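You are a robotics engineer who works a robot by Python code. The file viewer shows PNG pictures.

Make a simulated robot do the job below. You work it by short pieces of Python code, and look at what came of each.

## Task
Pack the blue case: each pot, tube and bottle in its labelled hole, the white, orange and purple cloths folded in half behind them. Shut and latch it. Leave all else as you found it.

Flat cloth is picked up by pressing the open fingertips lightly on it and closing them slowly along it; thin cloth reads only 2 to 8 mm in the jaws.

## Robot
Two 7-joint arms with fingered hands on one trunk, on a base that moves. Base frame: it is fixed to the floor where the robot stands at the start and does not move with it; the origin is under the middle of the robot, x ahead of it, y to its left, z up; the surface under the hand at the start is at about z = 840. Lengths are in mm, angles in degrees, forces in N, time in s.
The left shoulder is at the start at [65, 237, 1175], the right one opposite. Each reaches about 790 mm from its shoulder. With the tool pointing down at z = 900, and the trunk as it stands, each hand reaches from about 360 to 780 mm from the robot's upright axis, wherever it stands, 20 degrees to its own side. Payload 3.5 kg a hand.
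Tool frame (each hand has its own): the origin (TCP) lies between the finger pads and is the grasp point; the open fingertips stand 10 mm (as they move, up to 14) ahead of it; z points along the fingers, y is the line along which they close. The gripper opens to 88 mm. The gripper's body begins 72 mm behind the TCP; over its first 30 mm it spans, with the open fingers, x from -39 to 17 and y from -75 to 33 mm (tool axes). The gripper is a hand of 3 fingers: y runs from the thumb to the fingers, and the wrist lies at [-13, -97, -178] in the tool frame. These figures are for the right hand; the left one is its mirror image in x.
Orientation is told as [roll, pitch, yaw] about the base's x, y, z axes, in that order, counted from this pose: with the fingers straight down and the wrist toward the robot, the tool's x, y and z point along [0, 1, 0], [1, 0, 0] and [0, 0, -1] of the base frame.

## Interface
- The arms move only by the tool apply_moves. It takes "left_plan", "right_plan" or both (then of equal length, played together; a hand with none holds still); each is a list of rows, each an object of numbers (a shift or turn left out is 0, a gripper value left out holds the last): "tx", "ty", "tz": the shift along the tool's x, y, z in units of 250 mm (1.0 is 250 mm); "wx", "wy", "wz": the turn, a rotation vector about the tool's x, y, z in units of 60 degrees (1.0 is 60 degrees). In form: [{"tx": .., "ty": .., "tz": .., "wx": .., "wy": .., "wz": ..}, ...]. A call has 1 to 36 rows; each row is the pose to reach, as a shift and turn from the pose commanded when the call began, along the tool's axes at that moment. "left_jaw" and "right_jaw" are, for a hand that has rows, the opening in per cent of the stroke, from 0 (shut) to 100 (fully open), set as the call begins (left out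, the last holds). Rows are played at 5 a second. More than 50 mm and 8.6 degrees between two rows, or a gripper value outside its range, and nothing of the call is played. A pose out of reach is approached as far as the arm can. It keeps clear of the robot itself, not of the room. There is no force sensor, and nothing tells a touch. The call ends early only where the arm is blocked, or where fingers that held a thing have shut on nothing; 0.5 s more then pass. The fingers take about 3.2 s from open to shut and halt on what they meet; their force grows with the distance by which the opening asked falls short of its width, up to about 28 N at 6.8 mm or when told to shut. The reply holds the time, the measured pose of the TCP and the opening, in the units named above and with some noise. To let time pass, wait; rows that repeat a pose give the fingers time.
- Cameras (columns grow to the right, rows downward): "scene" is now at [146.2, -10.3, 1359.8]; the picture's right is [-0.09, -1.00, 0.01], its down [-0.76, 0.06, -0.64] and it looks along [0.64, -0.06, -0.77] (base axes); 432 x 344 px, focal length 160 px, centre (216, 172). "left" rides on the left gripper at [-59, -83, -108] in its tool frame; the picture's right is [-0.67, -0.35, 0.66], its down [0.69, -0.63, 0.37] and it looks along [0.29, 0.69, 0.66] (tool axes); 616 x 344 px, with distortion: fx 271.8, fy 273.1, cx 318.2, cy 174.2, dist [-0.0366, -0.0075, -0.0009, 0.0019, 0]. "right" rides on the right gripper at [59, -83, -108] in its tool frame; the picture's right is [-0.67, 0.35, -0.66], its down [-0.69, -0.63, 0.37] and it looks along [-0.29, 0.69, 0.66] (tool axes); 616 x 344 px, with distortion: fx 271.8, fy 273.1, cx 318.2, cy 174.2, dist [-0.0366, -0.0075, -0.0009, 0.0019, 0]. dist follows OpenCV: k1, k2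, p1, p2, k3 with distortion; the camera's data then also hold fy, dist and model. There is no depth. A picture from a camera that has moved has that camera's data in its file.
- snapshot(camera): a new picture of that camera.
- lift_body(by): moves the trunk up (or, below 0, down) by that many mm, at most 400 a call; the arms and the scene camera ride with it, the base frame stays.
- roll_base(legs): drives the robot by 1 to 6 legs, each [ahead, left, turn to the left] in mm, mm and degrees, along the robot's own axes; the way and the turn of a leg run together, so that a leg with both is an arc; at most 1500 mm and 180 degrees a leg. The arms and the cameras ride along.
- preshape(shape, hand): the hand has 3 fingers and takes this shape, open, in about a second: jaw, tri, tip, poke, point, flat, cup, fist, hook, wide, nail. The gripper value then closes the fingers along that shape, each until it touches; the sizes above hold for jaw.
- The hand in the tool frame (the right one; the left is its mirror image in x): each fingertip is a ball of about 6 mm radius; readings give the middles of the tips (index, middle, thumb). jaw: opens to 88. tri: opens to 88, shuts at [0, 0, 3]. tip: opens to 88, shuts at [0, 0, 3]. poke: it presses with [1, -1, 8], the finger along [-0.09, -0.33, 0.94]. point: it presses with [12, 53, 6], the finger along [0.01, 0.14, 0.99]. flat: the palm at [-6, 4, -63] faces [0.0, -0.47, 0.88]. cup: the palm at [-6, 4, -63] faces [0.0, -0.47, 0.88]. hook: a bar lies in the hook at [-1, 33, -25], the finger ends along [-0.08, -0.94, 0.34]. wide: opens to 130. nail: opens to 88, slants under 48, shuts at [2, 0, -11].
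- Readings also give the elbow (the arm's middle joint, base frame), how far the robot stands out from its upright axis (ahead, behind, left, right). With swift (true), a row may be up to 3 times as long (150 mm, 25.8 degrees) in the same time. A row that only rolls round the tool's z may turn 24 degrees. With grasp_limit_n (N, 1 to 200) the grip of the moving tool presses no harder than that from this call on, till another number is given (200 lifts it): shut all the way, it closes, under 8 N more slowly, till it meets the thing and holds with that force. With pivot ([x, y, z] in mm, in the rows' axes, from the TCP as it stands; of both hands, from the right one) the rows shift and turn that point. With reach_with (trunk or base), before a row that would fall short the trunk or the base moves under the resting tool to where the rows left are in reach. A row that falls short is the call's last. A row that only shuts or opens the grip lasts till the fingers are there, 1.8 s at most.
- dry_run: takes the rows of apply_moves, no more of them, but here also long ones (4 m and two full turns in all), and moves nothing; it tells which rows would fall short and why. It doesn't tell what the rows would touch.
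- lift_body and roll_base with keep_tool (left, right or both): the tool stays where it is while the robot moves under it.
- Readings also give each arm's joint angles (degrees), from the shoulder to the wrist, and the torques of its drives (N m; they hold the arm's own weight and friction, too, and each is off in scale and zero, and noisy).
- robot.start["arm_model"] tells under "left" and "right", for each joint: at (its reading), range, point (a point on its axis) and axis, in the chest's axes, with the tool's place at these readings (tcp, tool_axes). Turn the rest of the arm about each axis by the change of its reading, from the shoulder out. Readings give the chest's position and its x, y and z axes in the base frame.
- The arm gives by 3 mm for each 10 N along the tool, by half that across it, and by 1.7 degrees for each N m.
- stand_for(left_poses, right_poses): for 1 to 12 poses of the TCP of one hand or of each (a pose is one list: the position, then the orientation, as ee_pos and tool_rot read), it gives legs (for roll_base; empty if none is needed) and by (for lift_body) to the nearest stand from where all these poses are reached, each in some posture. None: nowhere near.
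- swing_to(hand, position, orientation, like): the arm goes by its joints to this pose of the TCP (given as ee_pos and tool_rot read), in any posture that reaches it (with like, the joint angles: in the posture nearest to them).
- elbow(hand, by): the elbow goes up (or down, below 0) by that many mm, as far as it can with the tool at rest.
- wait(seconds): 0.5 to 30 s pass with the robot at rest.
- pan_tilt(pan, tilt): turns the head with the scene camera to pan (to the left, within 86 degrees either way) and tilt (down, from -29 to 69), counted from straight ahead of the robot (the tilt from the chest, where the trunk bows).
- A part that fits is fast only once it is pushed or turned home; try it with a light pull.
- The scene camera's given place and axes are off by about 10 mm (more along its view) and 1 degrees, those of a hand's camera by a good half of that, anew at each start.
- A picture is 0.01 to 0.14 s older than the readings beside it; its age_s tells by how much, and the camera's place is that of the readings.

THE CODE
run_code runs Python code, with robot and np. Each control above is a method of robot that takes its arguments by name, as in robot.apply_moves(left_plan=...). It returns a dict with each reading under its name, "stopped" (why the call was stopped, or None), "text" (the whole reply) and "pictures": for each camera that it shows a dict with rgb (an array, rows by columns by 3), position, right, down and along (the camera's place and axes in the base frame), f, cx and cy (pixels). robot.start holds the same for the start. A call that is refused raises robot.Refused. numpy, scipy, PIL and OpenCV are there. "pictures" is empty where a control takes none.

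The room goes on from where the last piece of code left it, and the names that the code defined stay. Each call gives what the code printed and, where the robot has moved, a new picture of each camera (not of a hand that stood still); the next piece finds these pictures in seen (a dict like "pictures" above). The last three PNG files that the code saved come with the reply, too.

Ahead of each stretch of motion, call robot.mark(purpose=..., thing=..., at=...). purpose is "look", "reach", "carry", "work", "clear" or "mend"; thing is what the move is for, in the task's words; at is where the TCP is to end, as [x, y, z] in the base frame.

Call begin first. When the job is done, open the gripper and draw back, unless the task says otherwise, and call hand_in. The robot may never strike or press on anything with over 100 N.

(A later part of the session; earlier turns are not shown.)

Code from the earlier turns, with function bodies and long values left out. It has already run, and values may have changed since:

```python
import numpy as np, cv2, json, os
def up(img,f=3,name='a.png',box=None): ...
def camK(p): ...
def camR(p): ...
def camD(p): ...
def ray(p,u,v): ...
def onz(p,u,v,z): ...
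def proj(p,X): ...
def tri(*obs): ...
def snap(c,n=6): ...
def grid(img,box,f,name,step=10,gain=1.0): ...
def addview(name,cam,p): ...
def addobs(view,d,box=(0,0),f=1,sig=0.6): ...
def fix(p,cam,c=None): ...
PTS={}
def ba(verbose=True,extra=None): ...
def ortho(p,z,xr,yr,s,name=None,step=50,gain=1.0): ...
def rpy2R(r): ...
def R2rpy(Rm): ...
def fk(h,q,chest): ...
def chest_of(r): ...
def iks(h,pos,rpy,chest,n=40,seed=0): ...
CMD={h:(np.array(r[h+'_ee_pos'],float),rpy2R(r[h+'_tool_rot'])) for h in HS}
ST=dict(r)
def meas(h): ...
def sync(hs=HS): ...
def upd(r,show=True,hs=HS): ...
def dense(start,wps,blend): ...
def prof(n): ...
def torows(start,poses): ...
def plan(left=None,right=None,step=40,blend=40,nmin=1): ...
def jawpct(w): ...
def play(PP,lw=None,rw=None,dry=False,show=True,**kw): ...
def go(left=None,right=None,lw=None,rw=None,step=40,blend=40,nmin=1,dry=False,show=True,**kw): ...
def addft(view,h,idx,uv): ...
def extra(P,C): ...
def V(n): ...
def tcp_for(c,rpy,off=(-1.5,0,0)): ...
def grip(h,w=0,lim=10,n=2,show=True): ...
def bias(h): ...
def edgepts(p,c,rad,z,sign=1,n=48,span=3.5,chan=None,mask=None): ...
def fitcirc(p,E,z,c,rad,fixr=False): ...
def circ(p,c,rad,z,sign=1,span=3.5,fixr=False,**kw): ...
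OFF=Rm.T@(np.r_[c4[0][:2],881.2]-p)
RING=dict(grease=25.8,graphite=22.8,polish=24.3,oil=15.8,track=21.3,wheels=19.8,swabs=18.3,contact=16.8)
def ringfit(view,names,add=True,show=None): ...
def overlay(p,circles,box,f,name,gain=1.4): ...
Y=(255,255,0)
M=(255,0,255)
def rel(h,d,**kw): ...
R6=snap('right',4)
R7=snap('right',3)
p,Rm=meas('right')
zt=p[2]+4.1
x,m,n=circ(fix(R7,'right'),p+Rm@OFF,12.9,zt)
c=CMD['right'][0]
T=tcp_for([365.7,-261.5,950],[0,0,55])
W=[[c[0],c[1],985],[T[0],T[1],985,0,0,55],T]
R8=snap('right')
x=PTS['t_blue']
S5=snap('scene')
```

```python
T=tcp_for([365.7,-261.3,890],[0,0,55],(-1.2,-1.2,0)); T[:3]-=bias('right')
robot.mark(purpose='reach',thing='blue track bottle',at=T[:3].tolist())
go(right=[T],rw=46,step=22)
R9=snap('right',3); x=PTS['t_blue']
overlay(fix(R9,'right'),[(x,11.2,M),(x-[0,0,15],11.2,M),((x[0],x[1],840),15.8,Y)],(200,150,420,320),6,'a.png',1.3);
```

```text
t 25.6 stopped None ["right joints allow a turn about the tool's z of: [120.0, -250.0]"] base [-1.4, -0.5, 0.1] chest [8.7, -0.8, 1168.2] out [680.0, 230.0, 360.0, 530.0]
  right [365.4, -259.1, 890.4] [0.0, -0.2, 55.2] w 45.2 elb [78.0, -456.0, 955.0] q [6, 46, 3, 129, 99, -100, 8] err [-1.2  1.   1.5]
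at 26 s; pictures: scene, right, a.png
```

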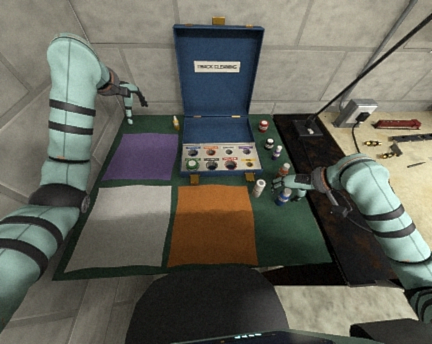

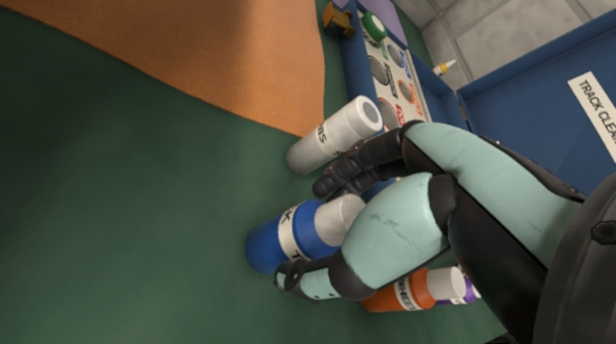

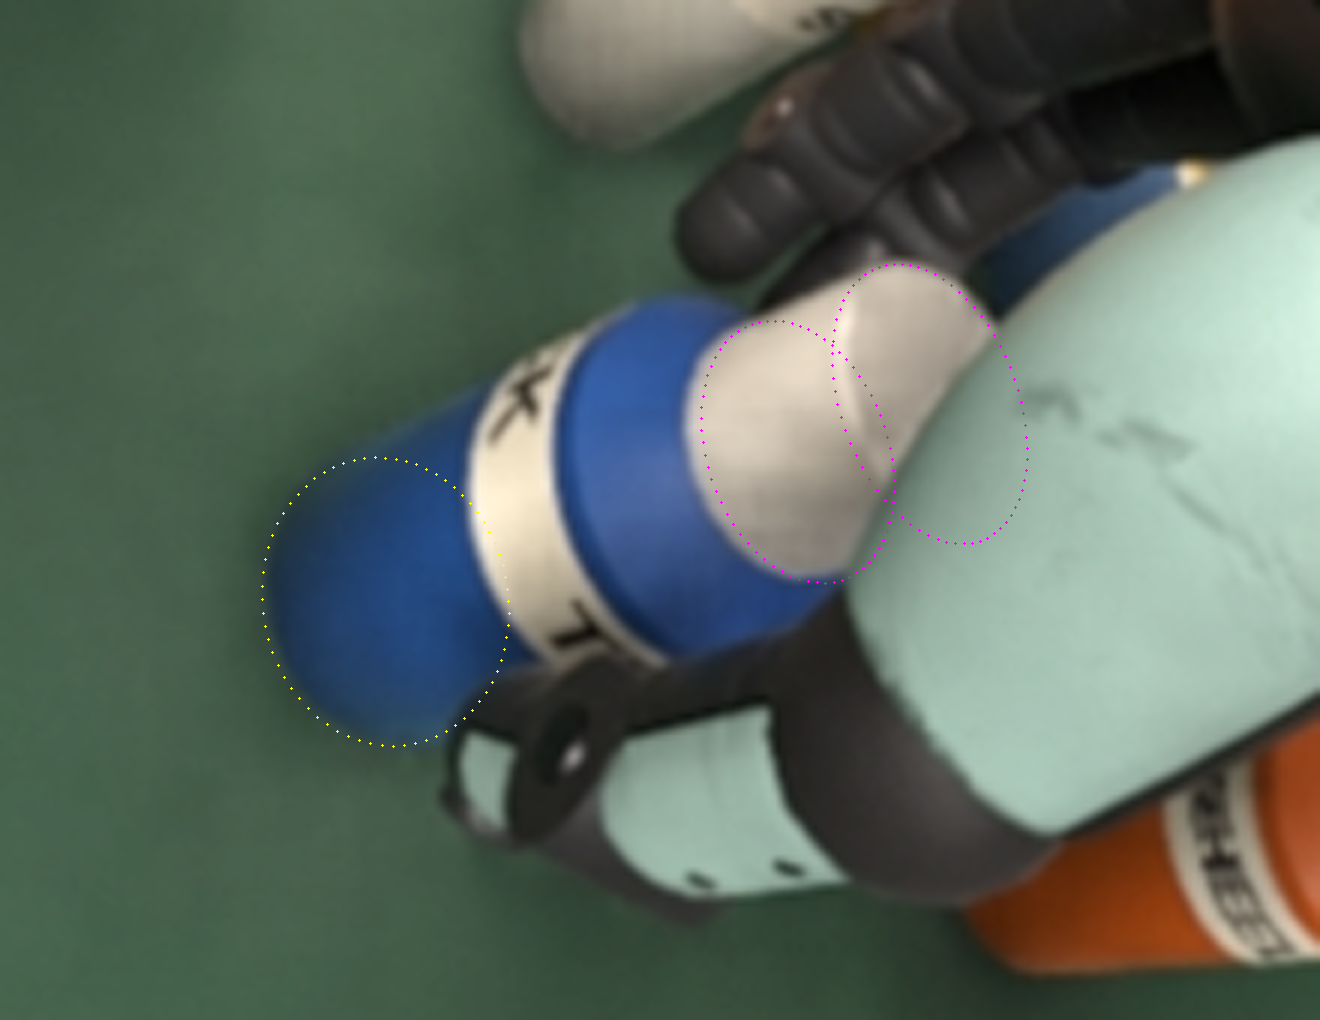

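```python
grip('right',0,10,2)
HF=meas('right')[0][2]-840; print('foot below tcp',HF)
R10=snap('right',3)
T=tcp_for([587.5,31.4,870.8+12+HF],[0,0,60],(-1.2,-1.2,0)); T[:3]-=[-1.1,.8,1]
c=CMD['right'][0]; W=[[c[0],c[1],1000],[T[0],T[1],995,0,0,60],T]
go(right=W,dry=True)
if 22<ST['right_grip_width']<33:
    robot.mark(purpose='carry',thing='blue track bottle',at=T[:3].tolist())
    go(right=W,blend=40)
    R11=snap('right');addview('R11','right',R11)
    p,Rm=meas('right'); f=p+Rm@[-1.2,-1.2,HF]; print(f,ST['right_fingertips'])
    ringfit('R11',['track','wheels','grease','graphite'],add=False)
    overlay(V('R11'),[(f+[0,0,81.3],11.2,M),(f,15.8,Y),(PTS['h_track'],17.5,M)],(200,150,420,320),7,'a.png',1.3);
```

```text
t 27.3 stopped None ["right joints allow a turn about the tool's z of: [120.0, -250.0]"] base [-1.4, -0.5, 0.1] chest [8.7, -0.8, 1168.2] out [680.0, 230.0, 360.0, 530.0]
  right [365.3, -259.1, 890.6] [0.0, -0.2, 55.2] w 25.4 elb [78.0, -457.0, 955.0] q [6, 46, 3, 129, 99, -100, 8] err [-1.3  1.   1.7]
tips [[4.7, 18.2, 3.5], [-8.8, 17.4, 4.4], [-0.6, -21.1, 3.0]]
foot below tcp 50.60000000000002
['every row is in reach']
t 30.8 stopped None ["right joints allow a turn about the tool's z of: [110.0, -40.0]"] base [-1.4, -0.5, 0.1] chest [10.2, 0.6, 1168.2] out [680.0, 230.0, 360.0, 310.0]
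  right [587.3, 34.0, 933.8] [-0.1, 0.2, 59.9] w 25.2 elb [336.0, -238.0, 1040.0] q [67, 15, -33, 69, 80, -87, 11] err [-0.9  1.8  1.4]
[587.7  32.2 883.2] [[4.7, 18.2, 3.5], [-9.6, 17.1, 3.7], [-0.6, -21.1, 3.0]]
R11 track [587.45, 30.92, 21.45] 0.02 32 d [-0.  -0.8]
R11 wheels fail
R11 grease [520.88, 32.93, 26.06] 0.09 23 d [-0.3 -0.4]
R11 graphite [518.82, -38.97, 22.15] 0.0 6 d [-0.1 -0.2]
at 31 s; pictures: scene, right, a.png
```

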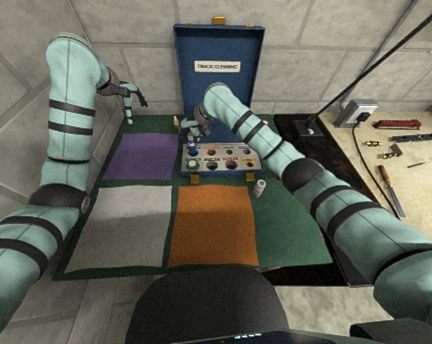

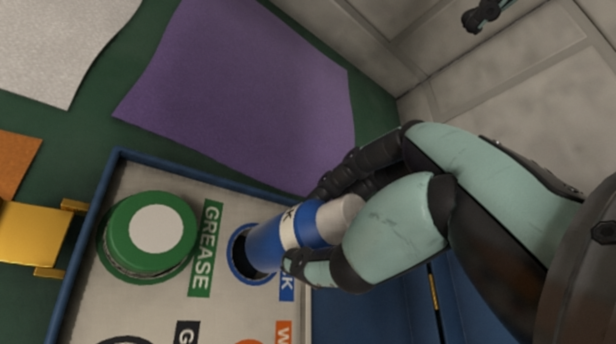

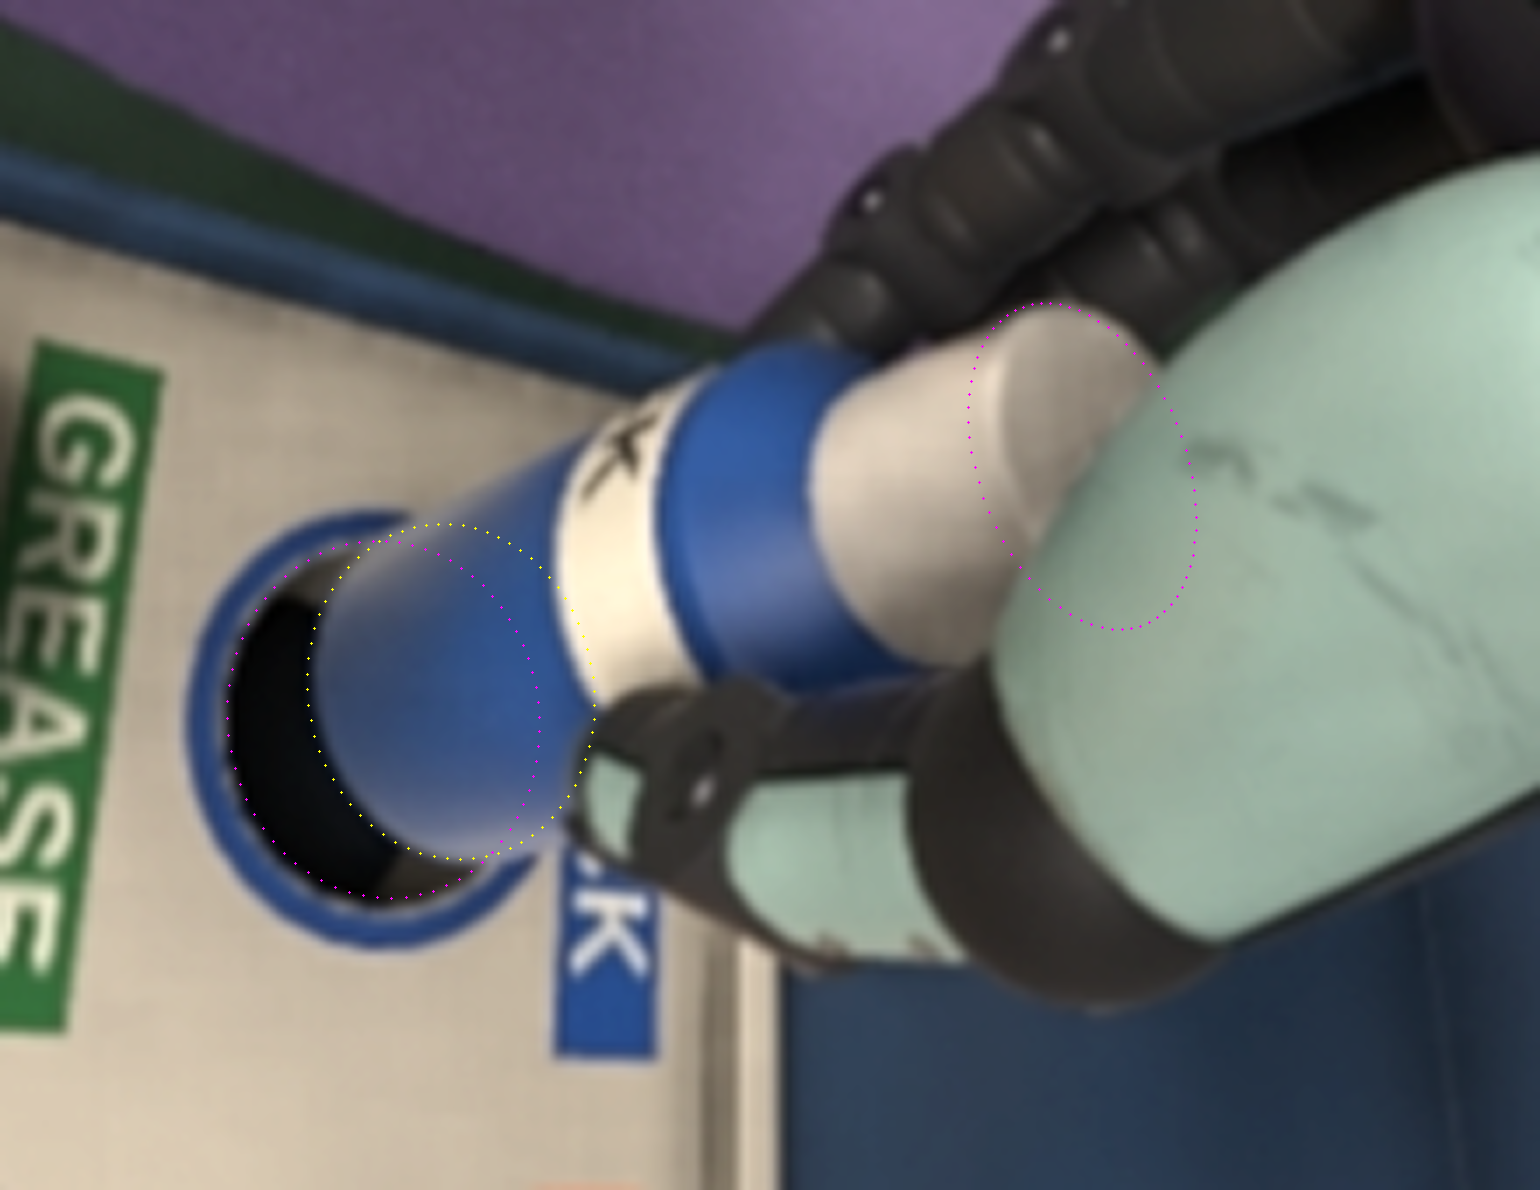

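```python
def insert(h,dxy,dz,first=7):
    p,Rm=CMD[h]; z=[-first*.5,-first]; n=int(np.ceil((-dz-first)/7)); z+=list(np.linspace(-first,dz,n+1)[1:])
    ps=[(p+[dxy[0],dxy[1],zz],Rm) for zz in z]
    return play({h:ps})
insert('right',(-0.4,-1.3),-35.3)
R12=snap('right',3); p,Rm=meas('right'); f=p+Rm@[-1.2,-1.2,HF]; print(f,ST['right_fingertips'])
overlay(fix(R12,'right'),[(f+[0,0,81.3],11.2,M),(PTS['h_track'],17.5,M)],(200,150,420,320),5,'a.png',1.3);
```

```text
t 32.6 stopped None ["right joints allow a turn about the tool's z of: [110.0, -40.0]"] base [-1.4, -0.5, 0.1] chest [9.9, 0.5, 1168.2] out [680.0, 230.0, 360.0, 310.0]
  right [586.9, 33.1, 898.5] [-0.1, 0.2, 60.0] w 25.2 elb [328.0, -237.0, 1025.0] q [64, 14, -34, 67, 77, -82, 7] err [-0.9  2.2  1.4]
[587.3  31.3 847.9] [[4.8, 17.5, 3.2], [-9.8, 17.2, 2.6], [0.3, -22.2, 2.4]]
at 33 s; pictures: scene, right, a.png
```

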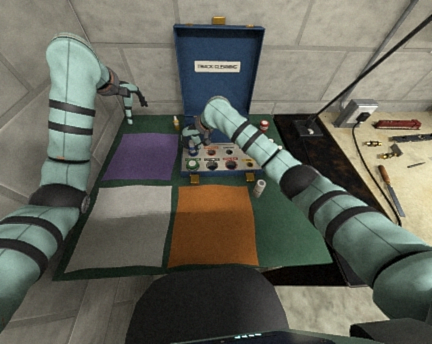

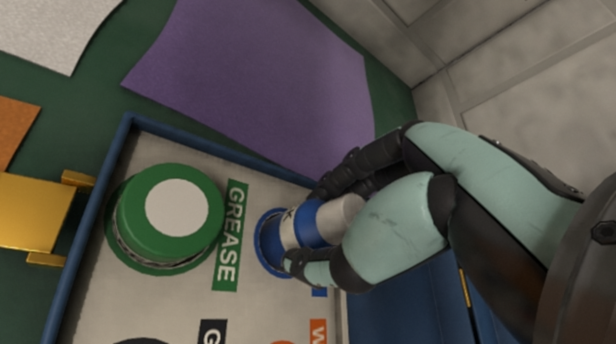

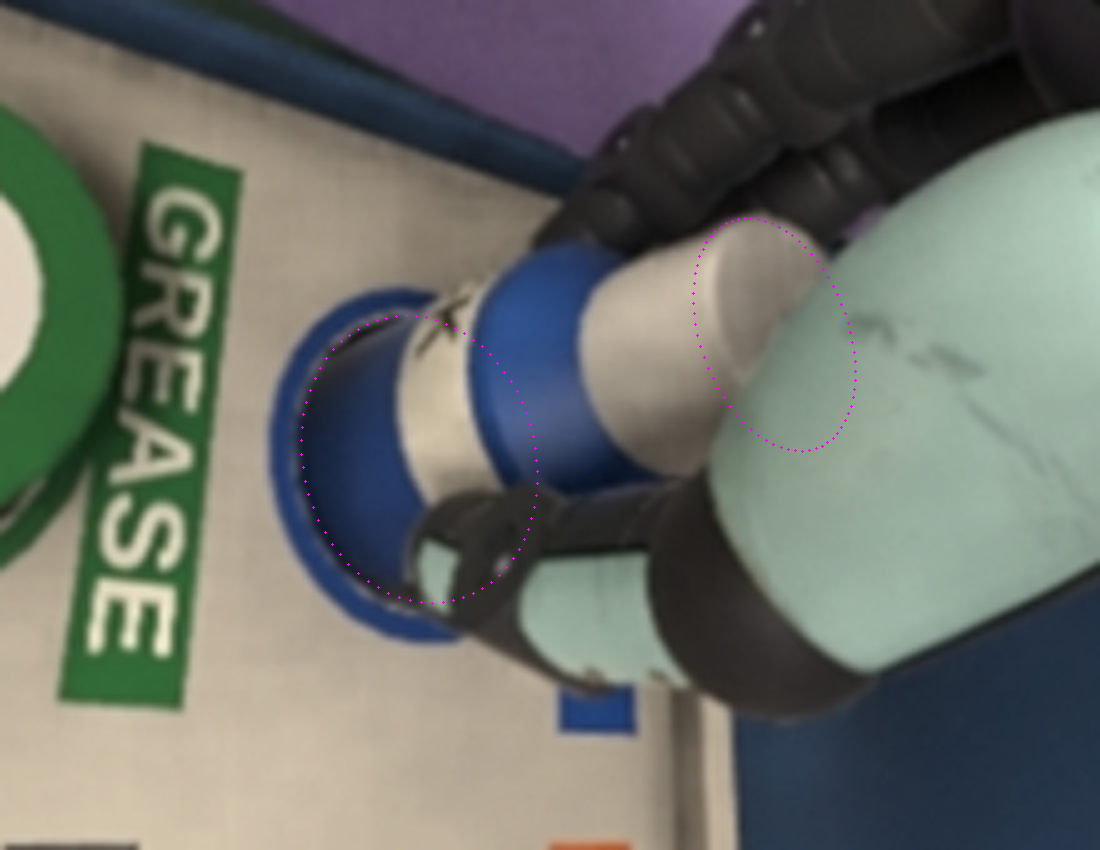

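```python
def release(h,w,thing,at):
    robot.mark(purpose='clear',thing=thing,at=list(map(float,at)))
    play({h:[CMD[h]]},**{h[0]+'w':w},show=False); print('released, width',ST[h+'_grip_width'])
c=CMD['right'][0]
release('right',45,'blue track bottle',[c[0],c[1],975])
x=PTS['t_purple']; T=tcp_for([x[0],x[1],940],[0,0,55],(-1.2,-1.2,0)); T[:3]-=[-1.1,.8,1.3]
W=[[c[0],c[1],980],[T[0],T[1],975,0,0,55],T]
go(right=W,dry=True)
robot.mark(purpose='reach',thing='purple contact bottle',at=T[:3].tolist())
go(right=W,blend=35)
R13=snap('right');addview('R13','right',R13)
xb=PTS['t_black'];xo=PTS['t_orange'];xr=PTS['t_red']
overlay(V('R13'),[(x,8.2,M),((x[0],x[1],840),11.4,Y),(xb,11,M),(xr,12,M)],(180,130,460,344),5,'a.png',1.3);
```

```text
released, width 42.8
['every row is in reach']
t 38.3 stopped None ["right joints allow a turn about the tool's z of: [190.0, -80.0]"] base [-1.4, -0.5, 0.1] chest [9.7, -0.8, 1167.9] out [680.0, 230.0, 360.0, 500.0]
  right [560.9, -301.6, 940.5] [0.0, -0.1, 55.1] w 42.8 elb [245.0, -430.0, 1025.0] q [43, 47, -8, 83, 106, -101, -6] err [-1.1  1.   1.8]
at 38 s; pictures: scene, right, a.png
```

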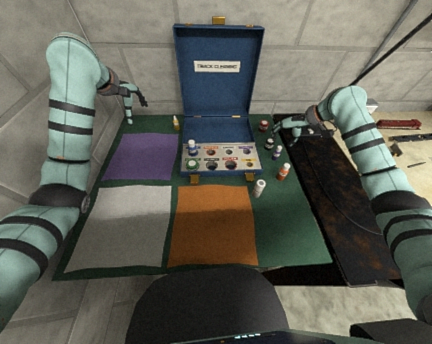

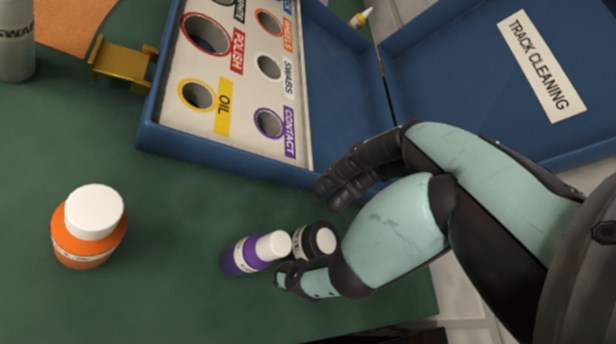

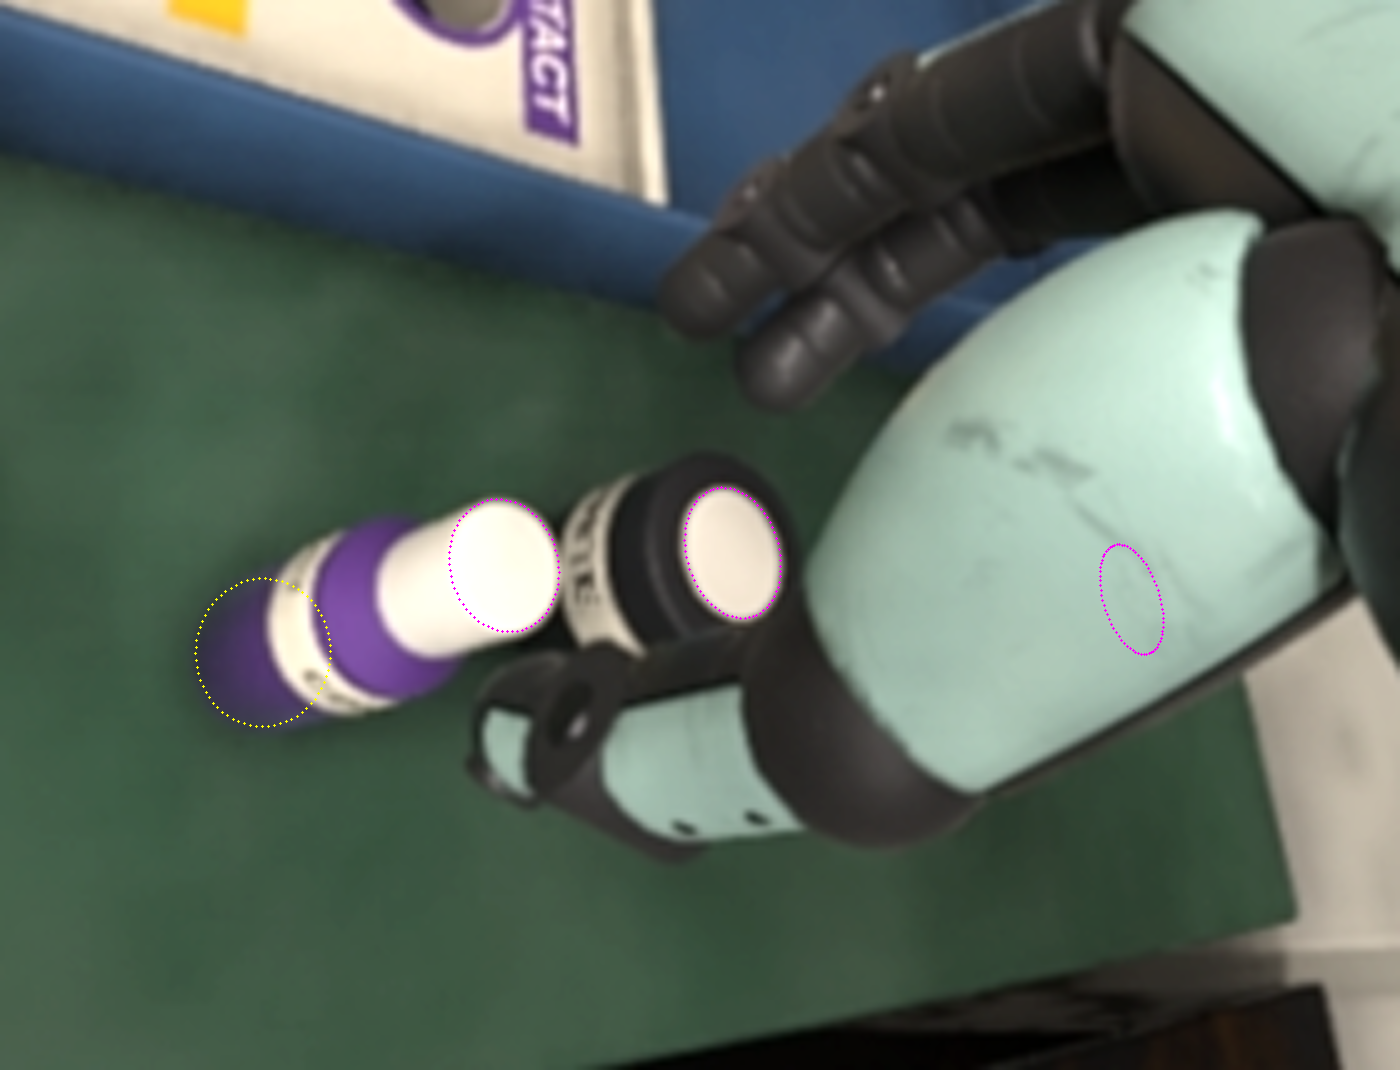

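```python
def cylz(p,u,v,c,r):
    o,d=ray(p,u,v); oc=o[:2]-np.array(c[:2]); a=d[:2]@d[:2];b=2*oc@d[:2];cc=oc@oc-r*r; t=(-b-np.sqrt(b*b-4*a*cc))/(2*a); return round(o[2]+t*d[2],1)
ringfit('R13',['contact','oil','polish','swabs','wheels'])
for k,rad,sg in(('t_purple',8.2,1),('t_black',11,1),('t_orange',10.2,1)):
    X=PTS[k]; xx,m,n=circ(V('R13'),X,rad,X[2],sg,span=2.5); print(k,xx,m,n)
    if n>20: addobs('R13',{k:tuple(proj(V('R13'),[xx[0],xx[1],X[2]])[0])},sig=.5)
addobs('R8',dict(t_white=(802,115)),(180,130),6,.5)
ba(extra=extra,verbose=False)
for k in PTS:
    if k[:2] in('t_','h_'): print(k,PTS[k])
x=PTS['t_purple']
print('purple label',[cylz(V('R13'),X/5+179.5,Y_/5+129.5,x,11.4) for X,Y_ in((268,630),(314,615))],'cap bottom',cylz(V('R13'),378/5+179.5,600/5+129.5,x,8.2))
print('blue label',[cylz(V('R8'),X/6+179.5,Y_/6+129.5,PTS['t_blue'],15.8) for X,Y_ in((303,730),(361,715))],'cap bottom',cylz(V('R8'),450/6+179.5,690/6+129.5,PTS['t_blue'],11.2))
```

```text
R13 contact [580.26, -184.17, 16.76] 0.15 40 d [-0.6  0.8]
R13 oil [514.02, -182.34, 15.87] 0.16 38 d [-0.6  0.7]
R13 polish [516.16, -109.96, 24.29] 0.25 38 d [-0.7  0.8]
R13 swabs [582.51, -111.94, 18.55] 0.32 32 d [-0.6  0.8]
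R13 wheels [585.19, -39.42, 20.12] 0.3 28 d [-0.   1.2]
t_purple [ 560.9 -303.9    8.4] 0.11 31
t_black [ 624.8 -293.9   11.3] 0.18 48
t_orange [ 465.3 -295.5    9.9] 0.02 40
h_track [587.2  31.5 871.2]
h_wheels [584.9 -40.7 871.2]
h_swabs [ 582.7 -112.8  871.1]
h_contact [ 580.3 -185.   871.2]
h_grease [521.   33.2 871.1]
h_graphite [518.7 -38.8 871.2]
h_polish [ 516.5 -110.9  871.1]
h_oil [ 514.3 -183.   871.2]
t_red [ 742.5 -299.3  885.9]
t_black [ 625.5 -293.9  882.7]
t_purple [ 561.9 -303.9  907.4]
t_orange [ 465.7 -295.7  916.8]
t_white [ 400.4 -186.5  920. ]
t_blue [ 365.5 -261.5  921.5]
t_oil [771.1 106.9 912.3]
t_green [ 292.7 -226.7  881.7]
purple label [np.float64(864.3), np.float64(878.4)] cap bottom 890.0
blue label [np.float64(878.6), np.float64(893.2)] cap bottom 904.6
at 38 s; pictures: none, as the robot has not moved
```

```python
def descend(h,xy,z,yaw,w,thing,circles,off=(-1.2,-1.2,0),box=(200,150,420,320),name='b.png'):
    T=tcp_for([xy[0],xy[1],z],[0,0,yaw],off); T[:3]-=bias(h)
    robot.mark(purpose='reach',thing=thing,at=T[:3].tolist())
    go(**{h:[T]},**{h[0]+'w':w},step=22)
    p=fix(snap(h,3),h); overlay(p,circles,box,5,name,1.3); return p
x=PTS['t_purple']
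p=descend('right',(561.6,-303.9),879.3,55,37,'purple contact bottle',[(x,8.2,M),((x[0],x[1],840),11.4,Y)])
```

```text
t 39.6 stopped None ["right joints allow a turn about the tool's z of: [180.0, -70.0]"] base [-1.4, -0.5, 0.1] chest [9.8, -0.7, 1167.9] out [680.0, 230.0, 360.0, 490.0]
  right [561.2, -302.4, 879.0] [0.0, -0.1, 55.1] w 37.0 elb [233.0, -418.0, 997.0] q [39, 43, -8, 79, 100, -95, -15] err [-1.2  0.8  1.5]
at 40 s; pictures: scene, right, b.png
```

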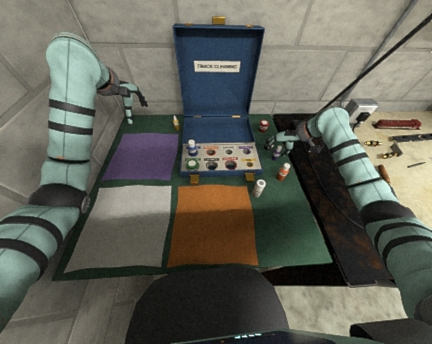

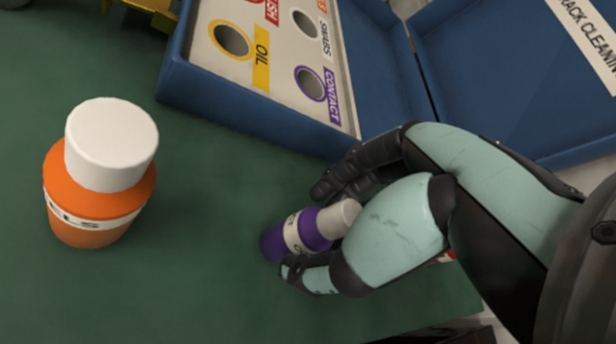

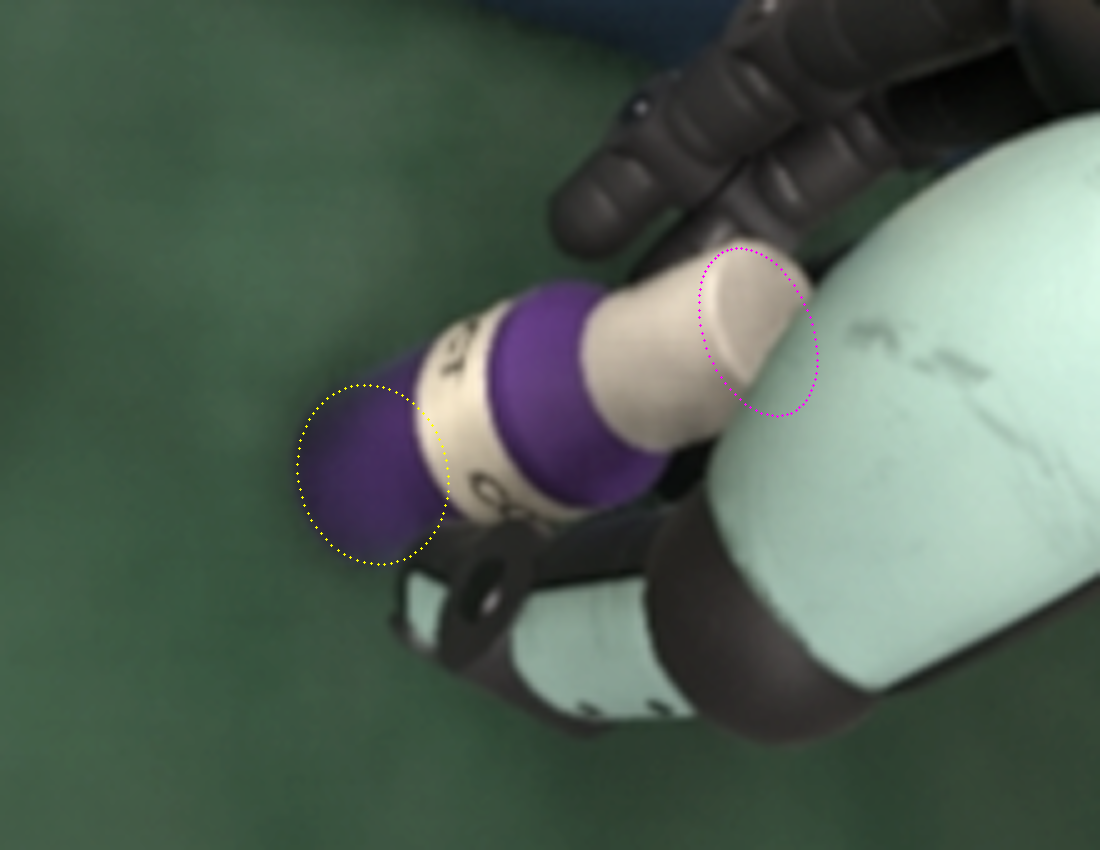

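```python
VN=[14]
def carry(h,hole,yaw,thing,rad,toprad,H,zt,wr,off=(-1.2,-1.2),via=None,bi=(-1,1,1.4)):
    global HF,FOOT
    grip(h,0,10,2); HF=meas(h)[0][2]-840; print('foot below tcp',HF)
    X=PTS['h_'+hole]; T=tcp_for([X[0],X[1],871+12+HF],[0,0,yaw],(off[0],off[1],0)); T[:3]-=bi
    c=CMD[h][0]; W=[[c[0],c[1],zt]]+(via or [])+[[T[0],T[1],zt,0,0,yaw],T]
    go(**{h:W},dry=True)
    if not wr[0]<ST[h+'_grip_width']<wr[1]: print('grip width odd'); return
    robot.mark(purpose='carry',thing=thing,at=T[:3].tolist())
    go(**{h:W},blend=30); check(h,hole,rad,toprad,H,off)
def check(h,hole,rad,toprad,H,off=(-1.2,-1.2),f_=7,box=None):
    global FOOT
    VN[0]+=1; n=h[0].upper()+str(VN[0]); addview(n,h,snap(h))
    p,Rm=meas(h); FOOT=p+Rm@[off[0],off[1],HF]; print(n,'foot',FOOT,ST[h+'_fingertips'])
    o=ringfit(n,[hole],add=False); X=PTS['h_'+hole]; c=np.r_[o[hole][:2],X[2]] if hole in o else X
    print('foot to hole',c[:2]-FOOT[:2])
    overlay(V(n),[(FOOT+[0,0,H],toprad,M),(FOOT,rad,Y),(c,RING[hole]-3.7,M)],box or ((200,150,420,320) if h=='right' else (216,150,436,320)),f_,'a.png',1.3)
carry('right','contact',55,'purple contact bottle',11.4,8.2,68,945,(13,25))
```

```text
t 41.6 stopped None ["right joints allow a turn about the tool's z of: [180.0, -70.0]"] base [-1.4, -0.5, 0.1] chest [9.7, -0.7, 1167.9] out [680.0, 230.0, 360.0, 490.0]
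  right [561.2, -302.5, 879.3] [0.0, -0.1, 55.1] w 17.6 elb [233.0, -418.0, 997.0] q [39, 43, -8, 79, 100, -95, -15] err [-1.2  0.7  1.8]
tips [[5.1, 13.6, 2.6], [-10.2, 11.9, 2.9], [0.0, -16.9, 1.3]]
foot below tcp 39.299999999999955
['every row is in reach']
t 44.0 stopped None ["right joints allow a turn about the tool's z of: [170.0, -70.0]"] base [-1.4, -0.5, 0.1] chest [9.7, -0.4, 1168.6] out [680.0, 230.0, 360.0, 450.0]
  right [580.2, -183.5, 922.7] [0.0, -0.1, 55.1] w 16.8 elb [279.0, -371.0, 1008.0] q [49, 36, -17, 84, 93, -96, 2] err [-0.8  0.8  1.8]
R15 foot [ 580.5 -185.1  883.4] [[4.8, 12.1, 2.6], [-10.2, 11.9, 2.9], [-1.0, -18.0, 2.3]]
R15 contact [580.61, -185.3, 16.91] 0.06 34 d [ 0.3 -0.3]
foot to hole [ 0.1 -0.2]
at 44 s; pictures: scene, right, a.png
```

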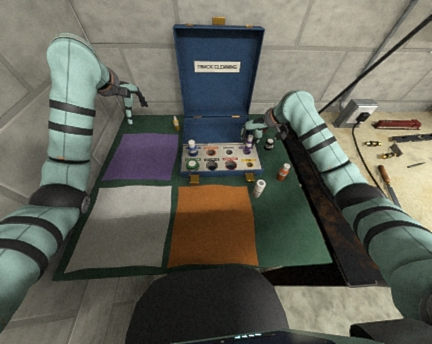

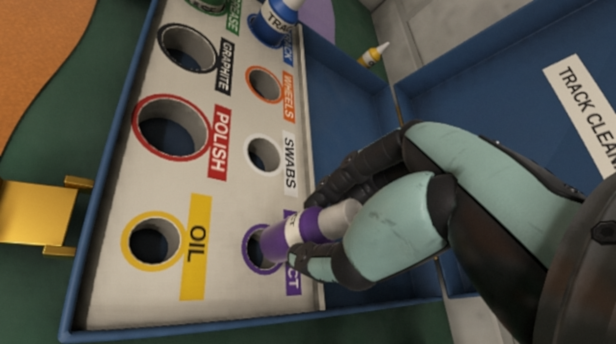

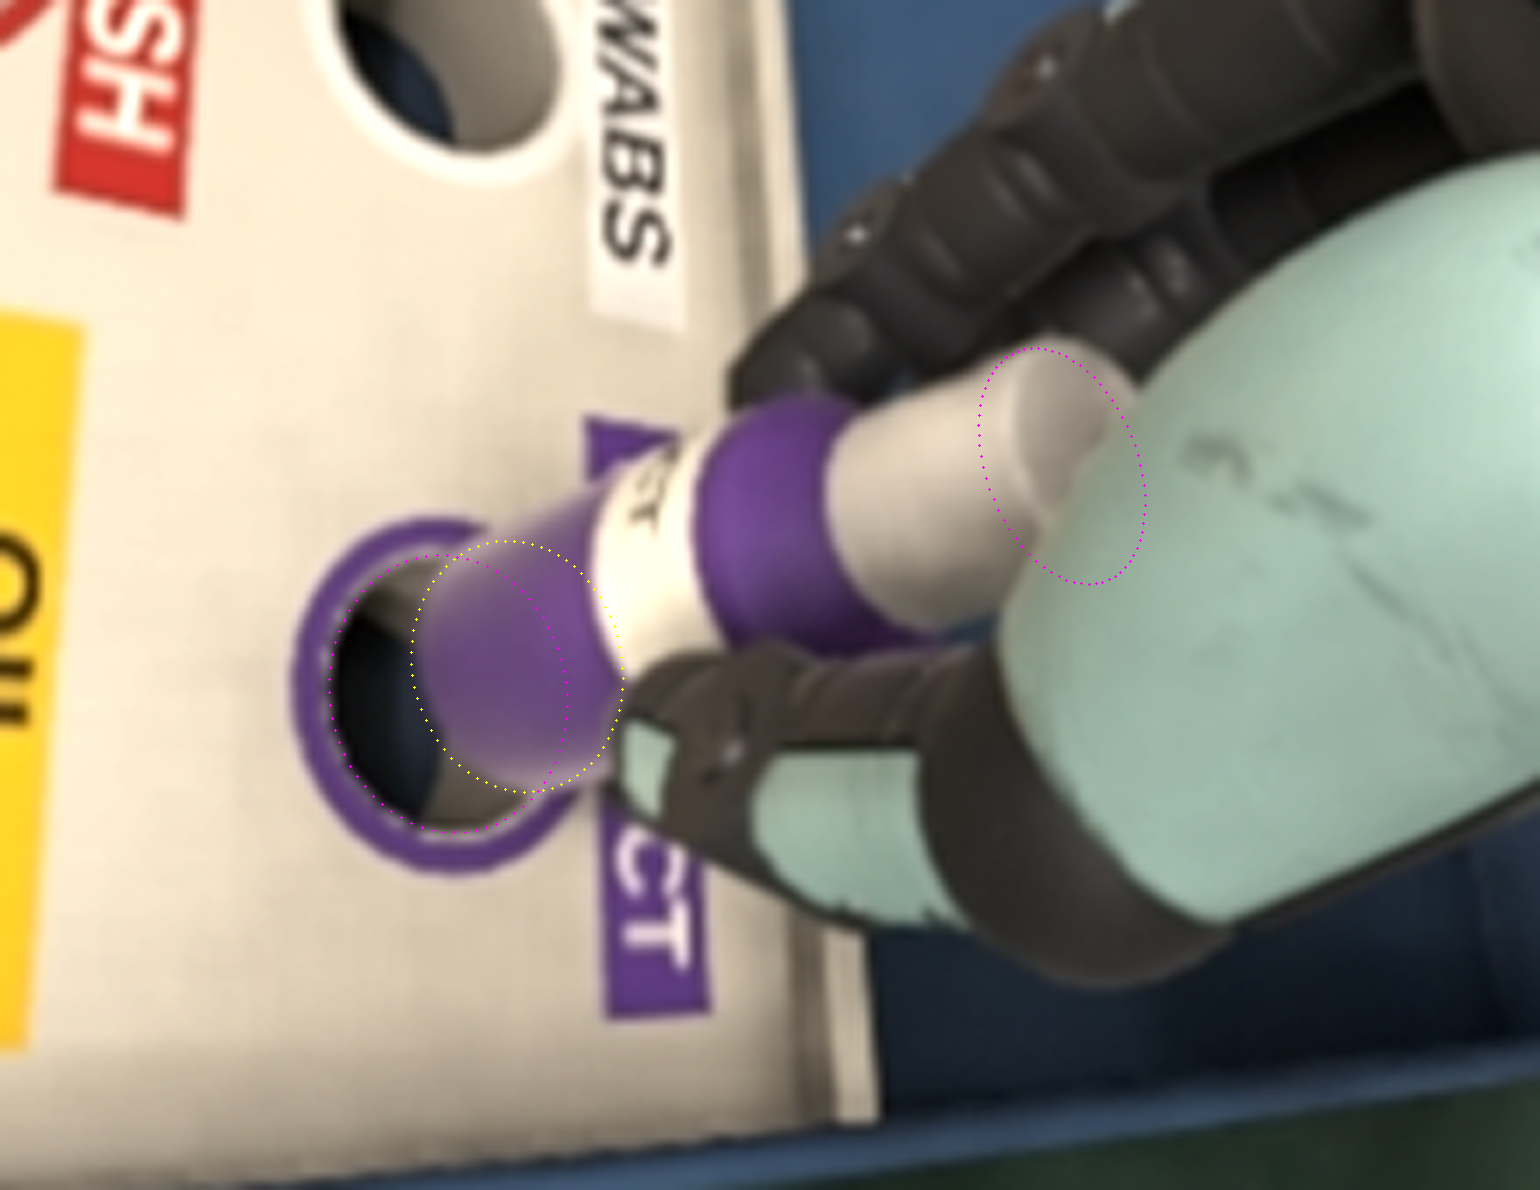

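```python
def seat(h,dxy):
    b0=bias(h); insert(h,dxy,847.7-FOOT[2]); e=bias(h)-b0; print('extra err',e,ST[h+'_fingertips'])
    return abs(e[2])<1.8 and np.linalg.norm(e[:2])<1.8
ok=seat('right',(-0.2,-0.4))
p=snap('right',3); grid(p['rgb'],(200,150,420,320),4,'b.png',20,1.2)
if ok:
    c=CMD['right'][0]
    release('right',38,'purple contact bottle',[c[0],c[1],950])
    x=PTS['t_black']; T=tcp_for([x[0],x[1],925],[0,0,70],(-1.2,-1.2,0)); T[:3]-=[-1.1,.8,1.6]
    W=[[c[0],c[1],960],[T[0],T[1],955,0,0,70],T]
    go(right=W+[T-[0,0,45,0,0,0]],dry=True)
    robot.mark(purpose='reach',thing='black graphite pot',at=T[:3].tolist())
    go(right=W,blend=25,rw=52)
    R16=snap('right');addview('R16','right',R16)
    overlay(V('R16'),[(x,11.2,M),((x[0],x[1],840),17.3,Y),(PTS['t_red'],12,M)],(180,130,460,344),5,'a.png',1.5)
    print(circ(V('R16'),x,11.2,x[2]))
```

```text
t 45.7 stopped None ["right joints allow a turn about the tool's z of: [170.0, -70.0]"] base [-1.4, -0.5, 0.1] chest [9.7, -0.2, 1168.6] out [680.0, 230.0, 360.0, 440.0]
  right [580.0, -184.0, 887.0] [0.0, -0.1, 55.1] w 17.0 elb [270.0, -366.0, 993.0] q [46, 34, -17, 81, 89, -92, -3] err [-0.8  0.7  1.8]
extra err [ 0.  -0.1 -0. ] [[4.8, 12.1, 2.6], [-9.2, 12.1, 2.8], [-0.6, -17.8, 3.7]]
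released, width 37.2
['every row is in reach']
t 49.4 stopped None ["right joints allow a turn about the tool's z of: [180.0, -10.0]"] base [-1.4, -0.5, 0.1] chest [10.0, -0.6, 1168.6] out [680.0, 230.0, 360.0, 450.0]
  right [625.3, -292.7, 925.2] [-0.2, 0.2, 70.2] w 50.8 elb [316.0, -369.0, 1069.0] q [62, 38, -13, 48, 108, -106, -33] err [-0.6  0.5  1.8]
(array([ 624.9, -293.8,   11.1]), np.float64(0.1), 48)
at 49 s; pictures: scene, right, b.png, a.png
```

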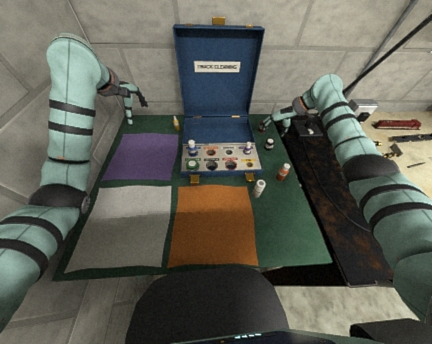

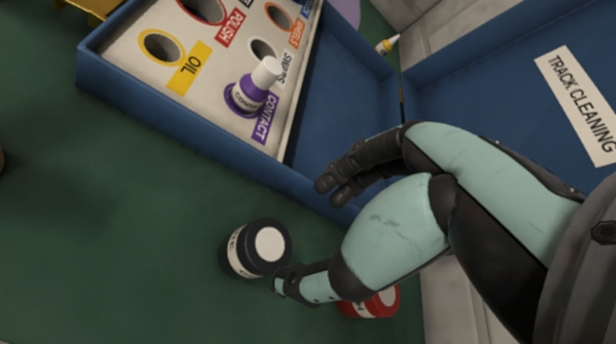

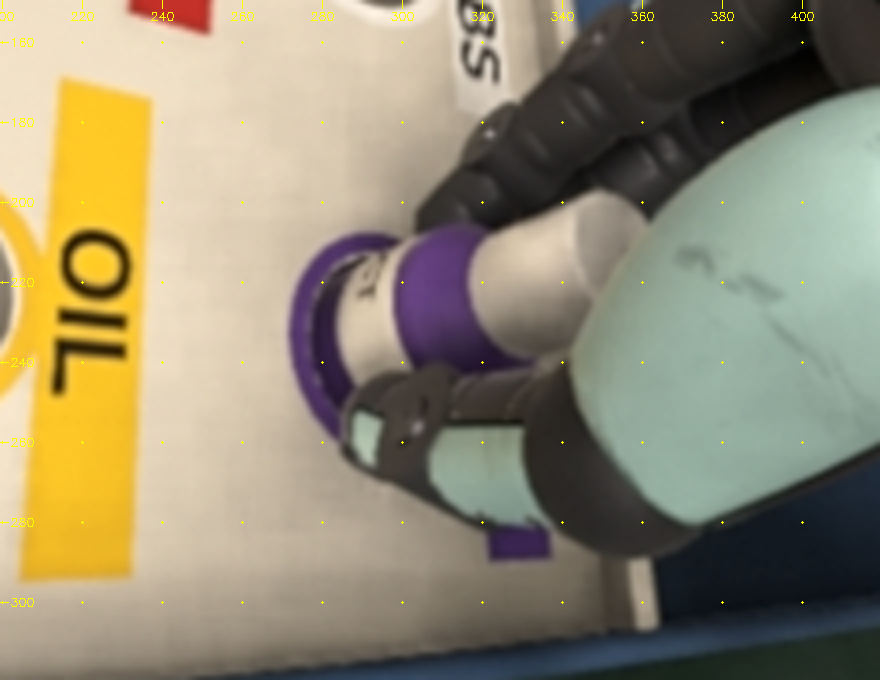

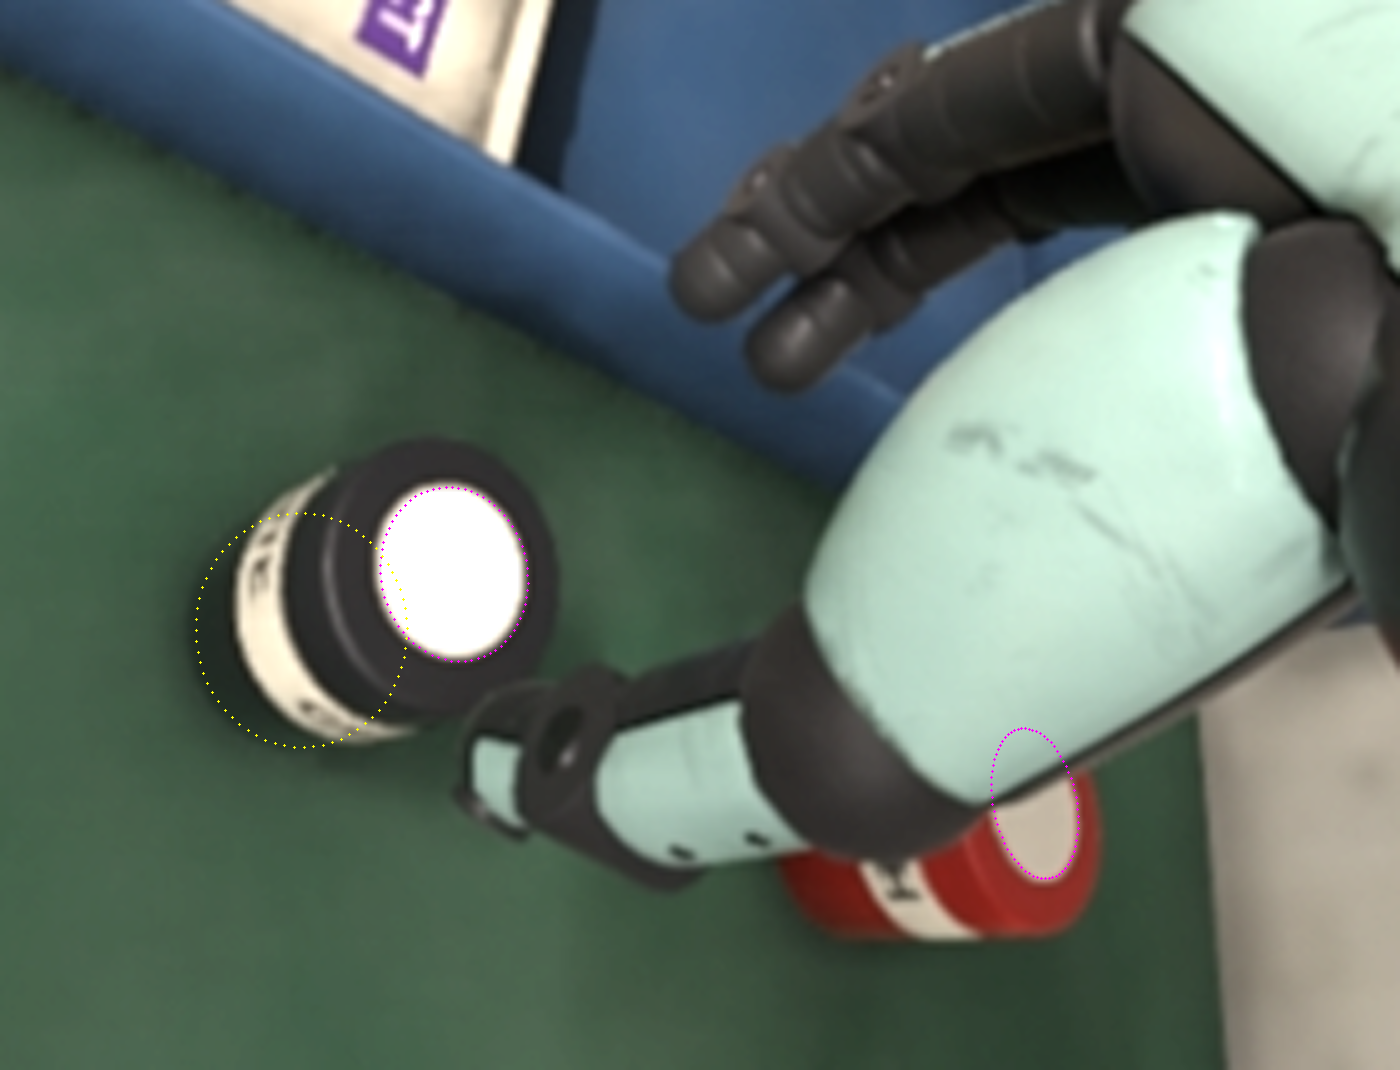

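```python
x=np.r_[624.9,-293.8,882.7]
p=descend('right',x,878.6,70,48,'black graphite pot',[(x,11.2,M),((x[0],x[1],840),17.3,Y)])
xx,m,n=circ(p,x,11.2,x[2]); print(xx,m,n)
if n>30 and np.linalg.norm(xx[:2]-x[:2])<2.5:
    carry('right','graphite',80,'black graphite pot',17.3,11.2,42.7,972,(24,37),via=[[560,-150,975,0,0,75]])
    print(circ(V('R%d'%VN[0]),FOOT,11.2,FOOT[2]+42.7))
```

```text
t 50.7 stopped None ["right joints allow a turn about the tool's z of: [170.0, -10.0]"] base [-1.4, -0.5, 0.1] chest [10.0, -0.6, 1168.6] out [680.0, 230.0, 360.0, 440.0]
  right [623.7, -292.2, 878.4] [-0.2, 0.2, 70.2] w 47.8 elb [312.0, -360.0, 1053.0] q [59, 36, -12, 44, 104, -101, -41] err [-1.1  0.6  1.6]
[ 625.4 -293.    11.3] 0.09 48
t 52.2 stopped None ["right joints allow a turn about the tool's z of: [170.0, -10.0]"] base [-1.4, -0.5, 0.1] chest [10.0, -0.6, 1168.6] out [680.0, 230.0, 360.0, 440.0]
  right [623.8, -292.2, 878.5] [-0.2, 0.2, 70.2] w 30.4 elb [312.0, -360.0, 1053.0] q [59, 36, -12, 44, 104, -101, -41] err [-1.   0.6  1.7]
tips [[4.9, 20.4, 3.1], [-8.6, 19.1, 3.1], [-0.3, -21.9, 1.7]]
foot below tcp 38.5
['every row is in reach']
t 55.8 stopped None ["right joints allow a turn about the tool's z of: [130.0, -100.0]"] base [-1.4, -0.5, 0.1] chest [9.9, 0.2, 1168.1] out [680.0, 230.0, 360.0, 380.0]
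  right [517.2, -37.9, 921.1] [-0.1, 0.0, 80.0] w 29.4 elb [301.0, -306.0, 998.0] q [54, 24, -27, 88, 98, -101, -1] err [-1.5  0.5  1. ]
R16 foot [518.2 -39.3 882.6] [[4.9, 20.4, 3.1], [-8.6, 19.1, 3.1], [0.5, -23.6, 1.8]]
R16 graphite [518.61, -39.1, 22.87] 0.03 27 d [-0.1 -0.3]
foot to hole [0.4 0.2]
(array([519. , -36.9,  11.2]), np.float64(0.1), 48)
at 56 s; pictures: scene, right, b.png, a.png
```

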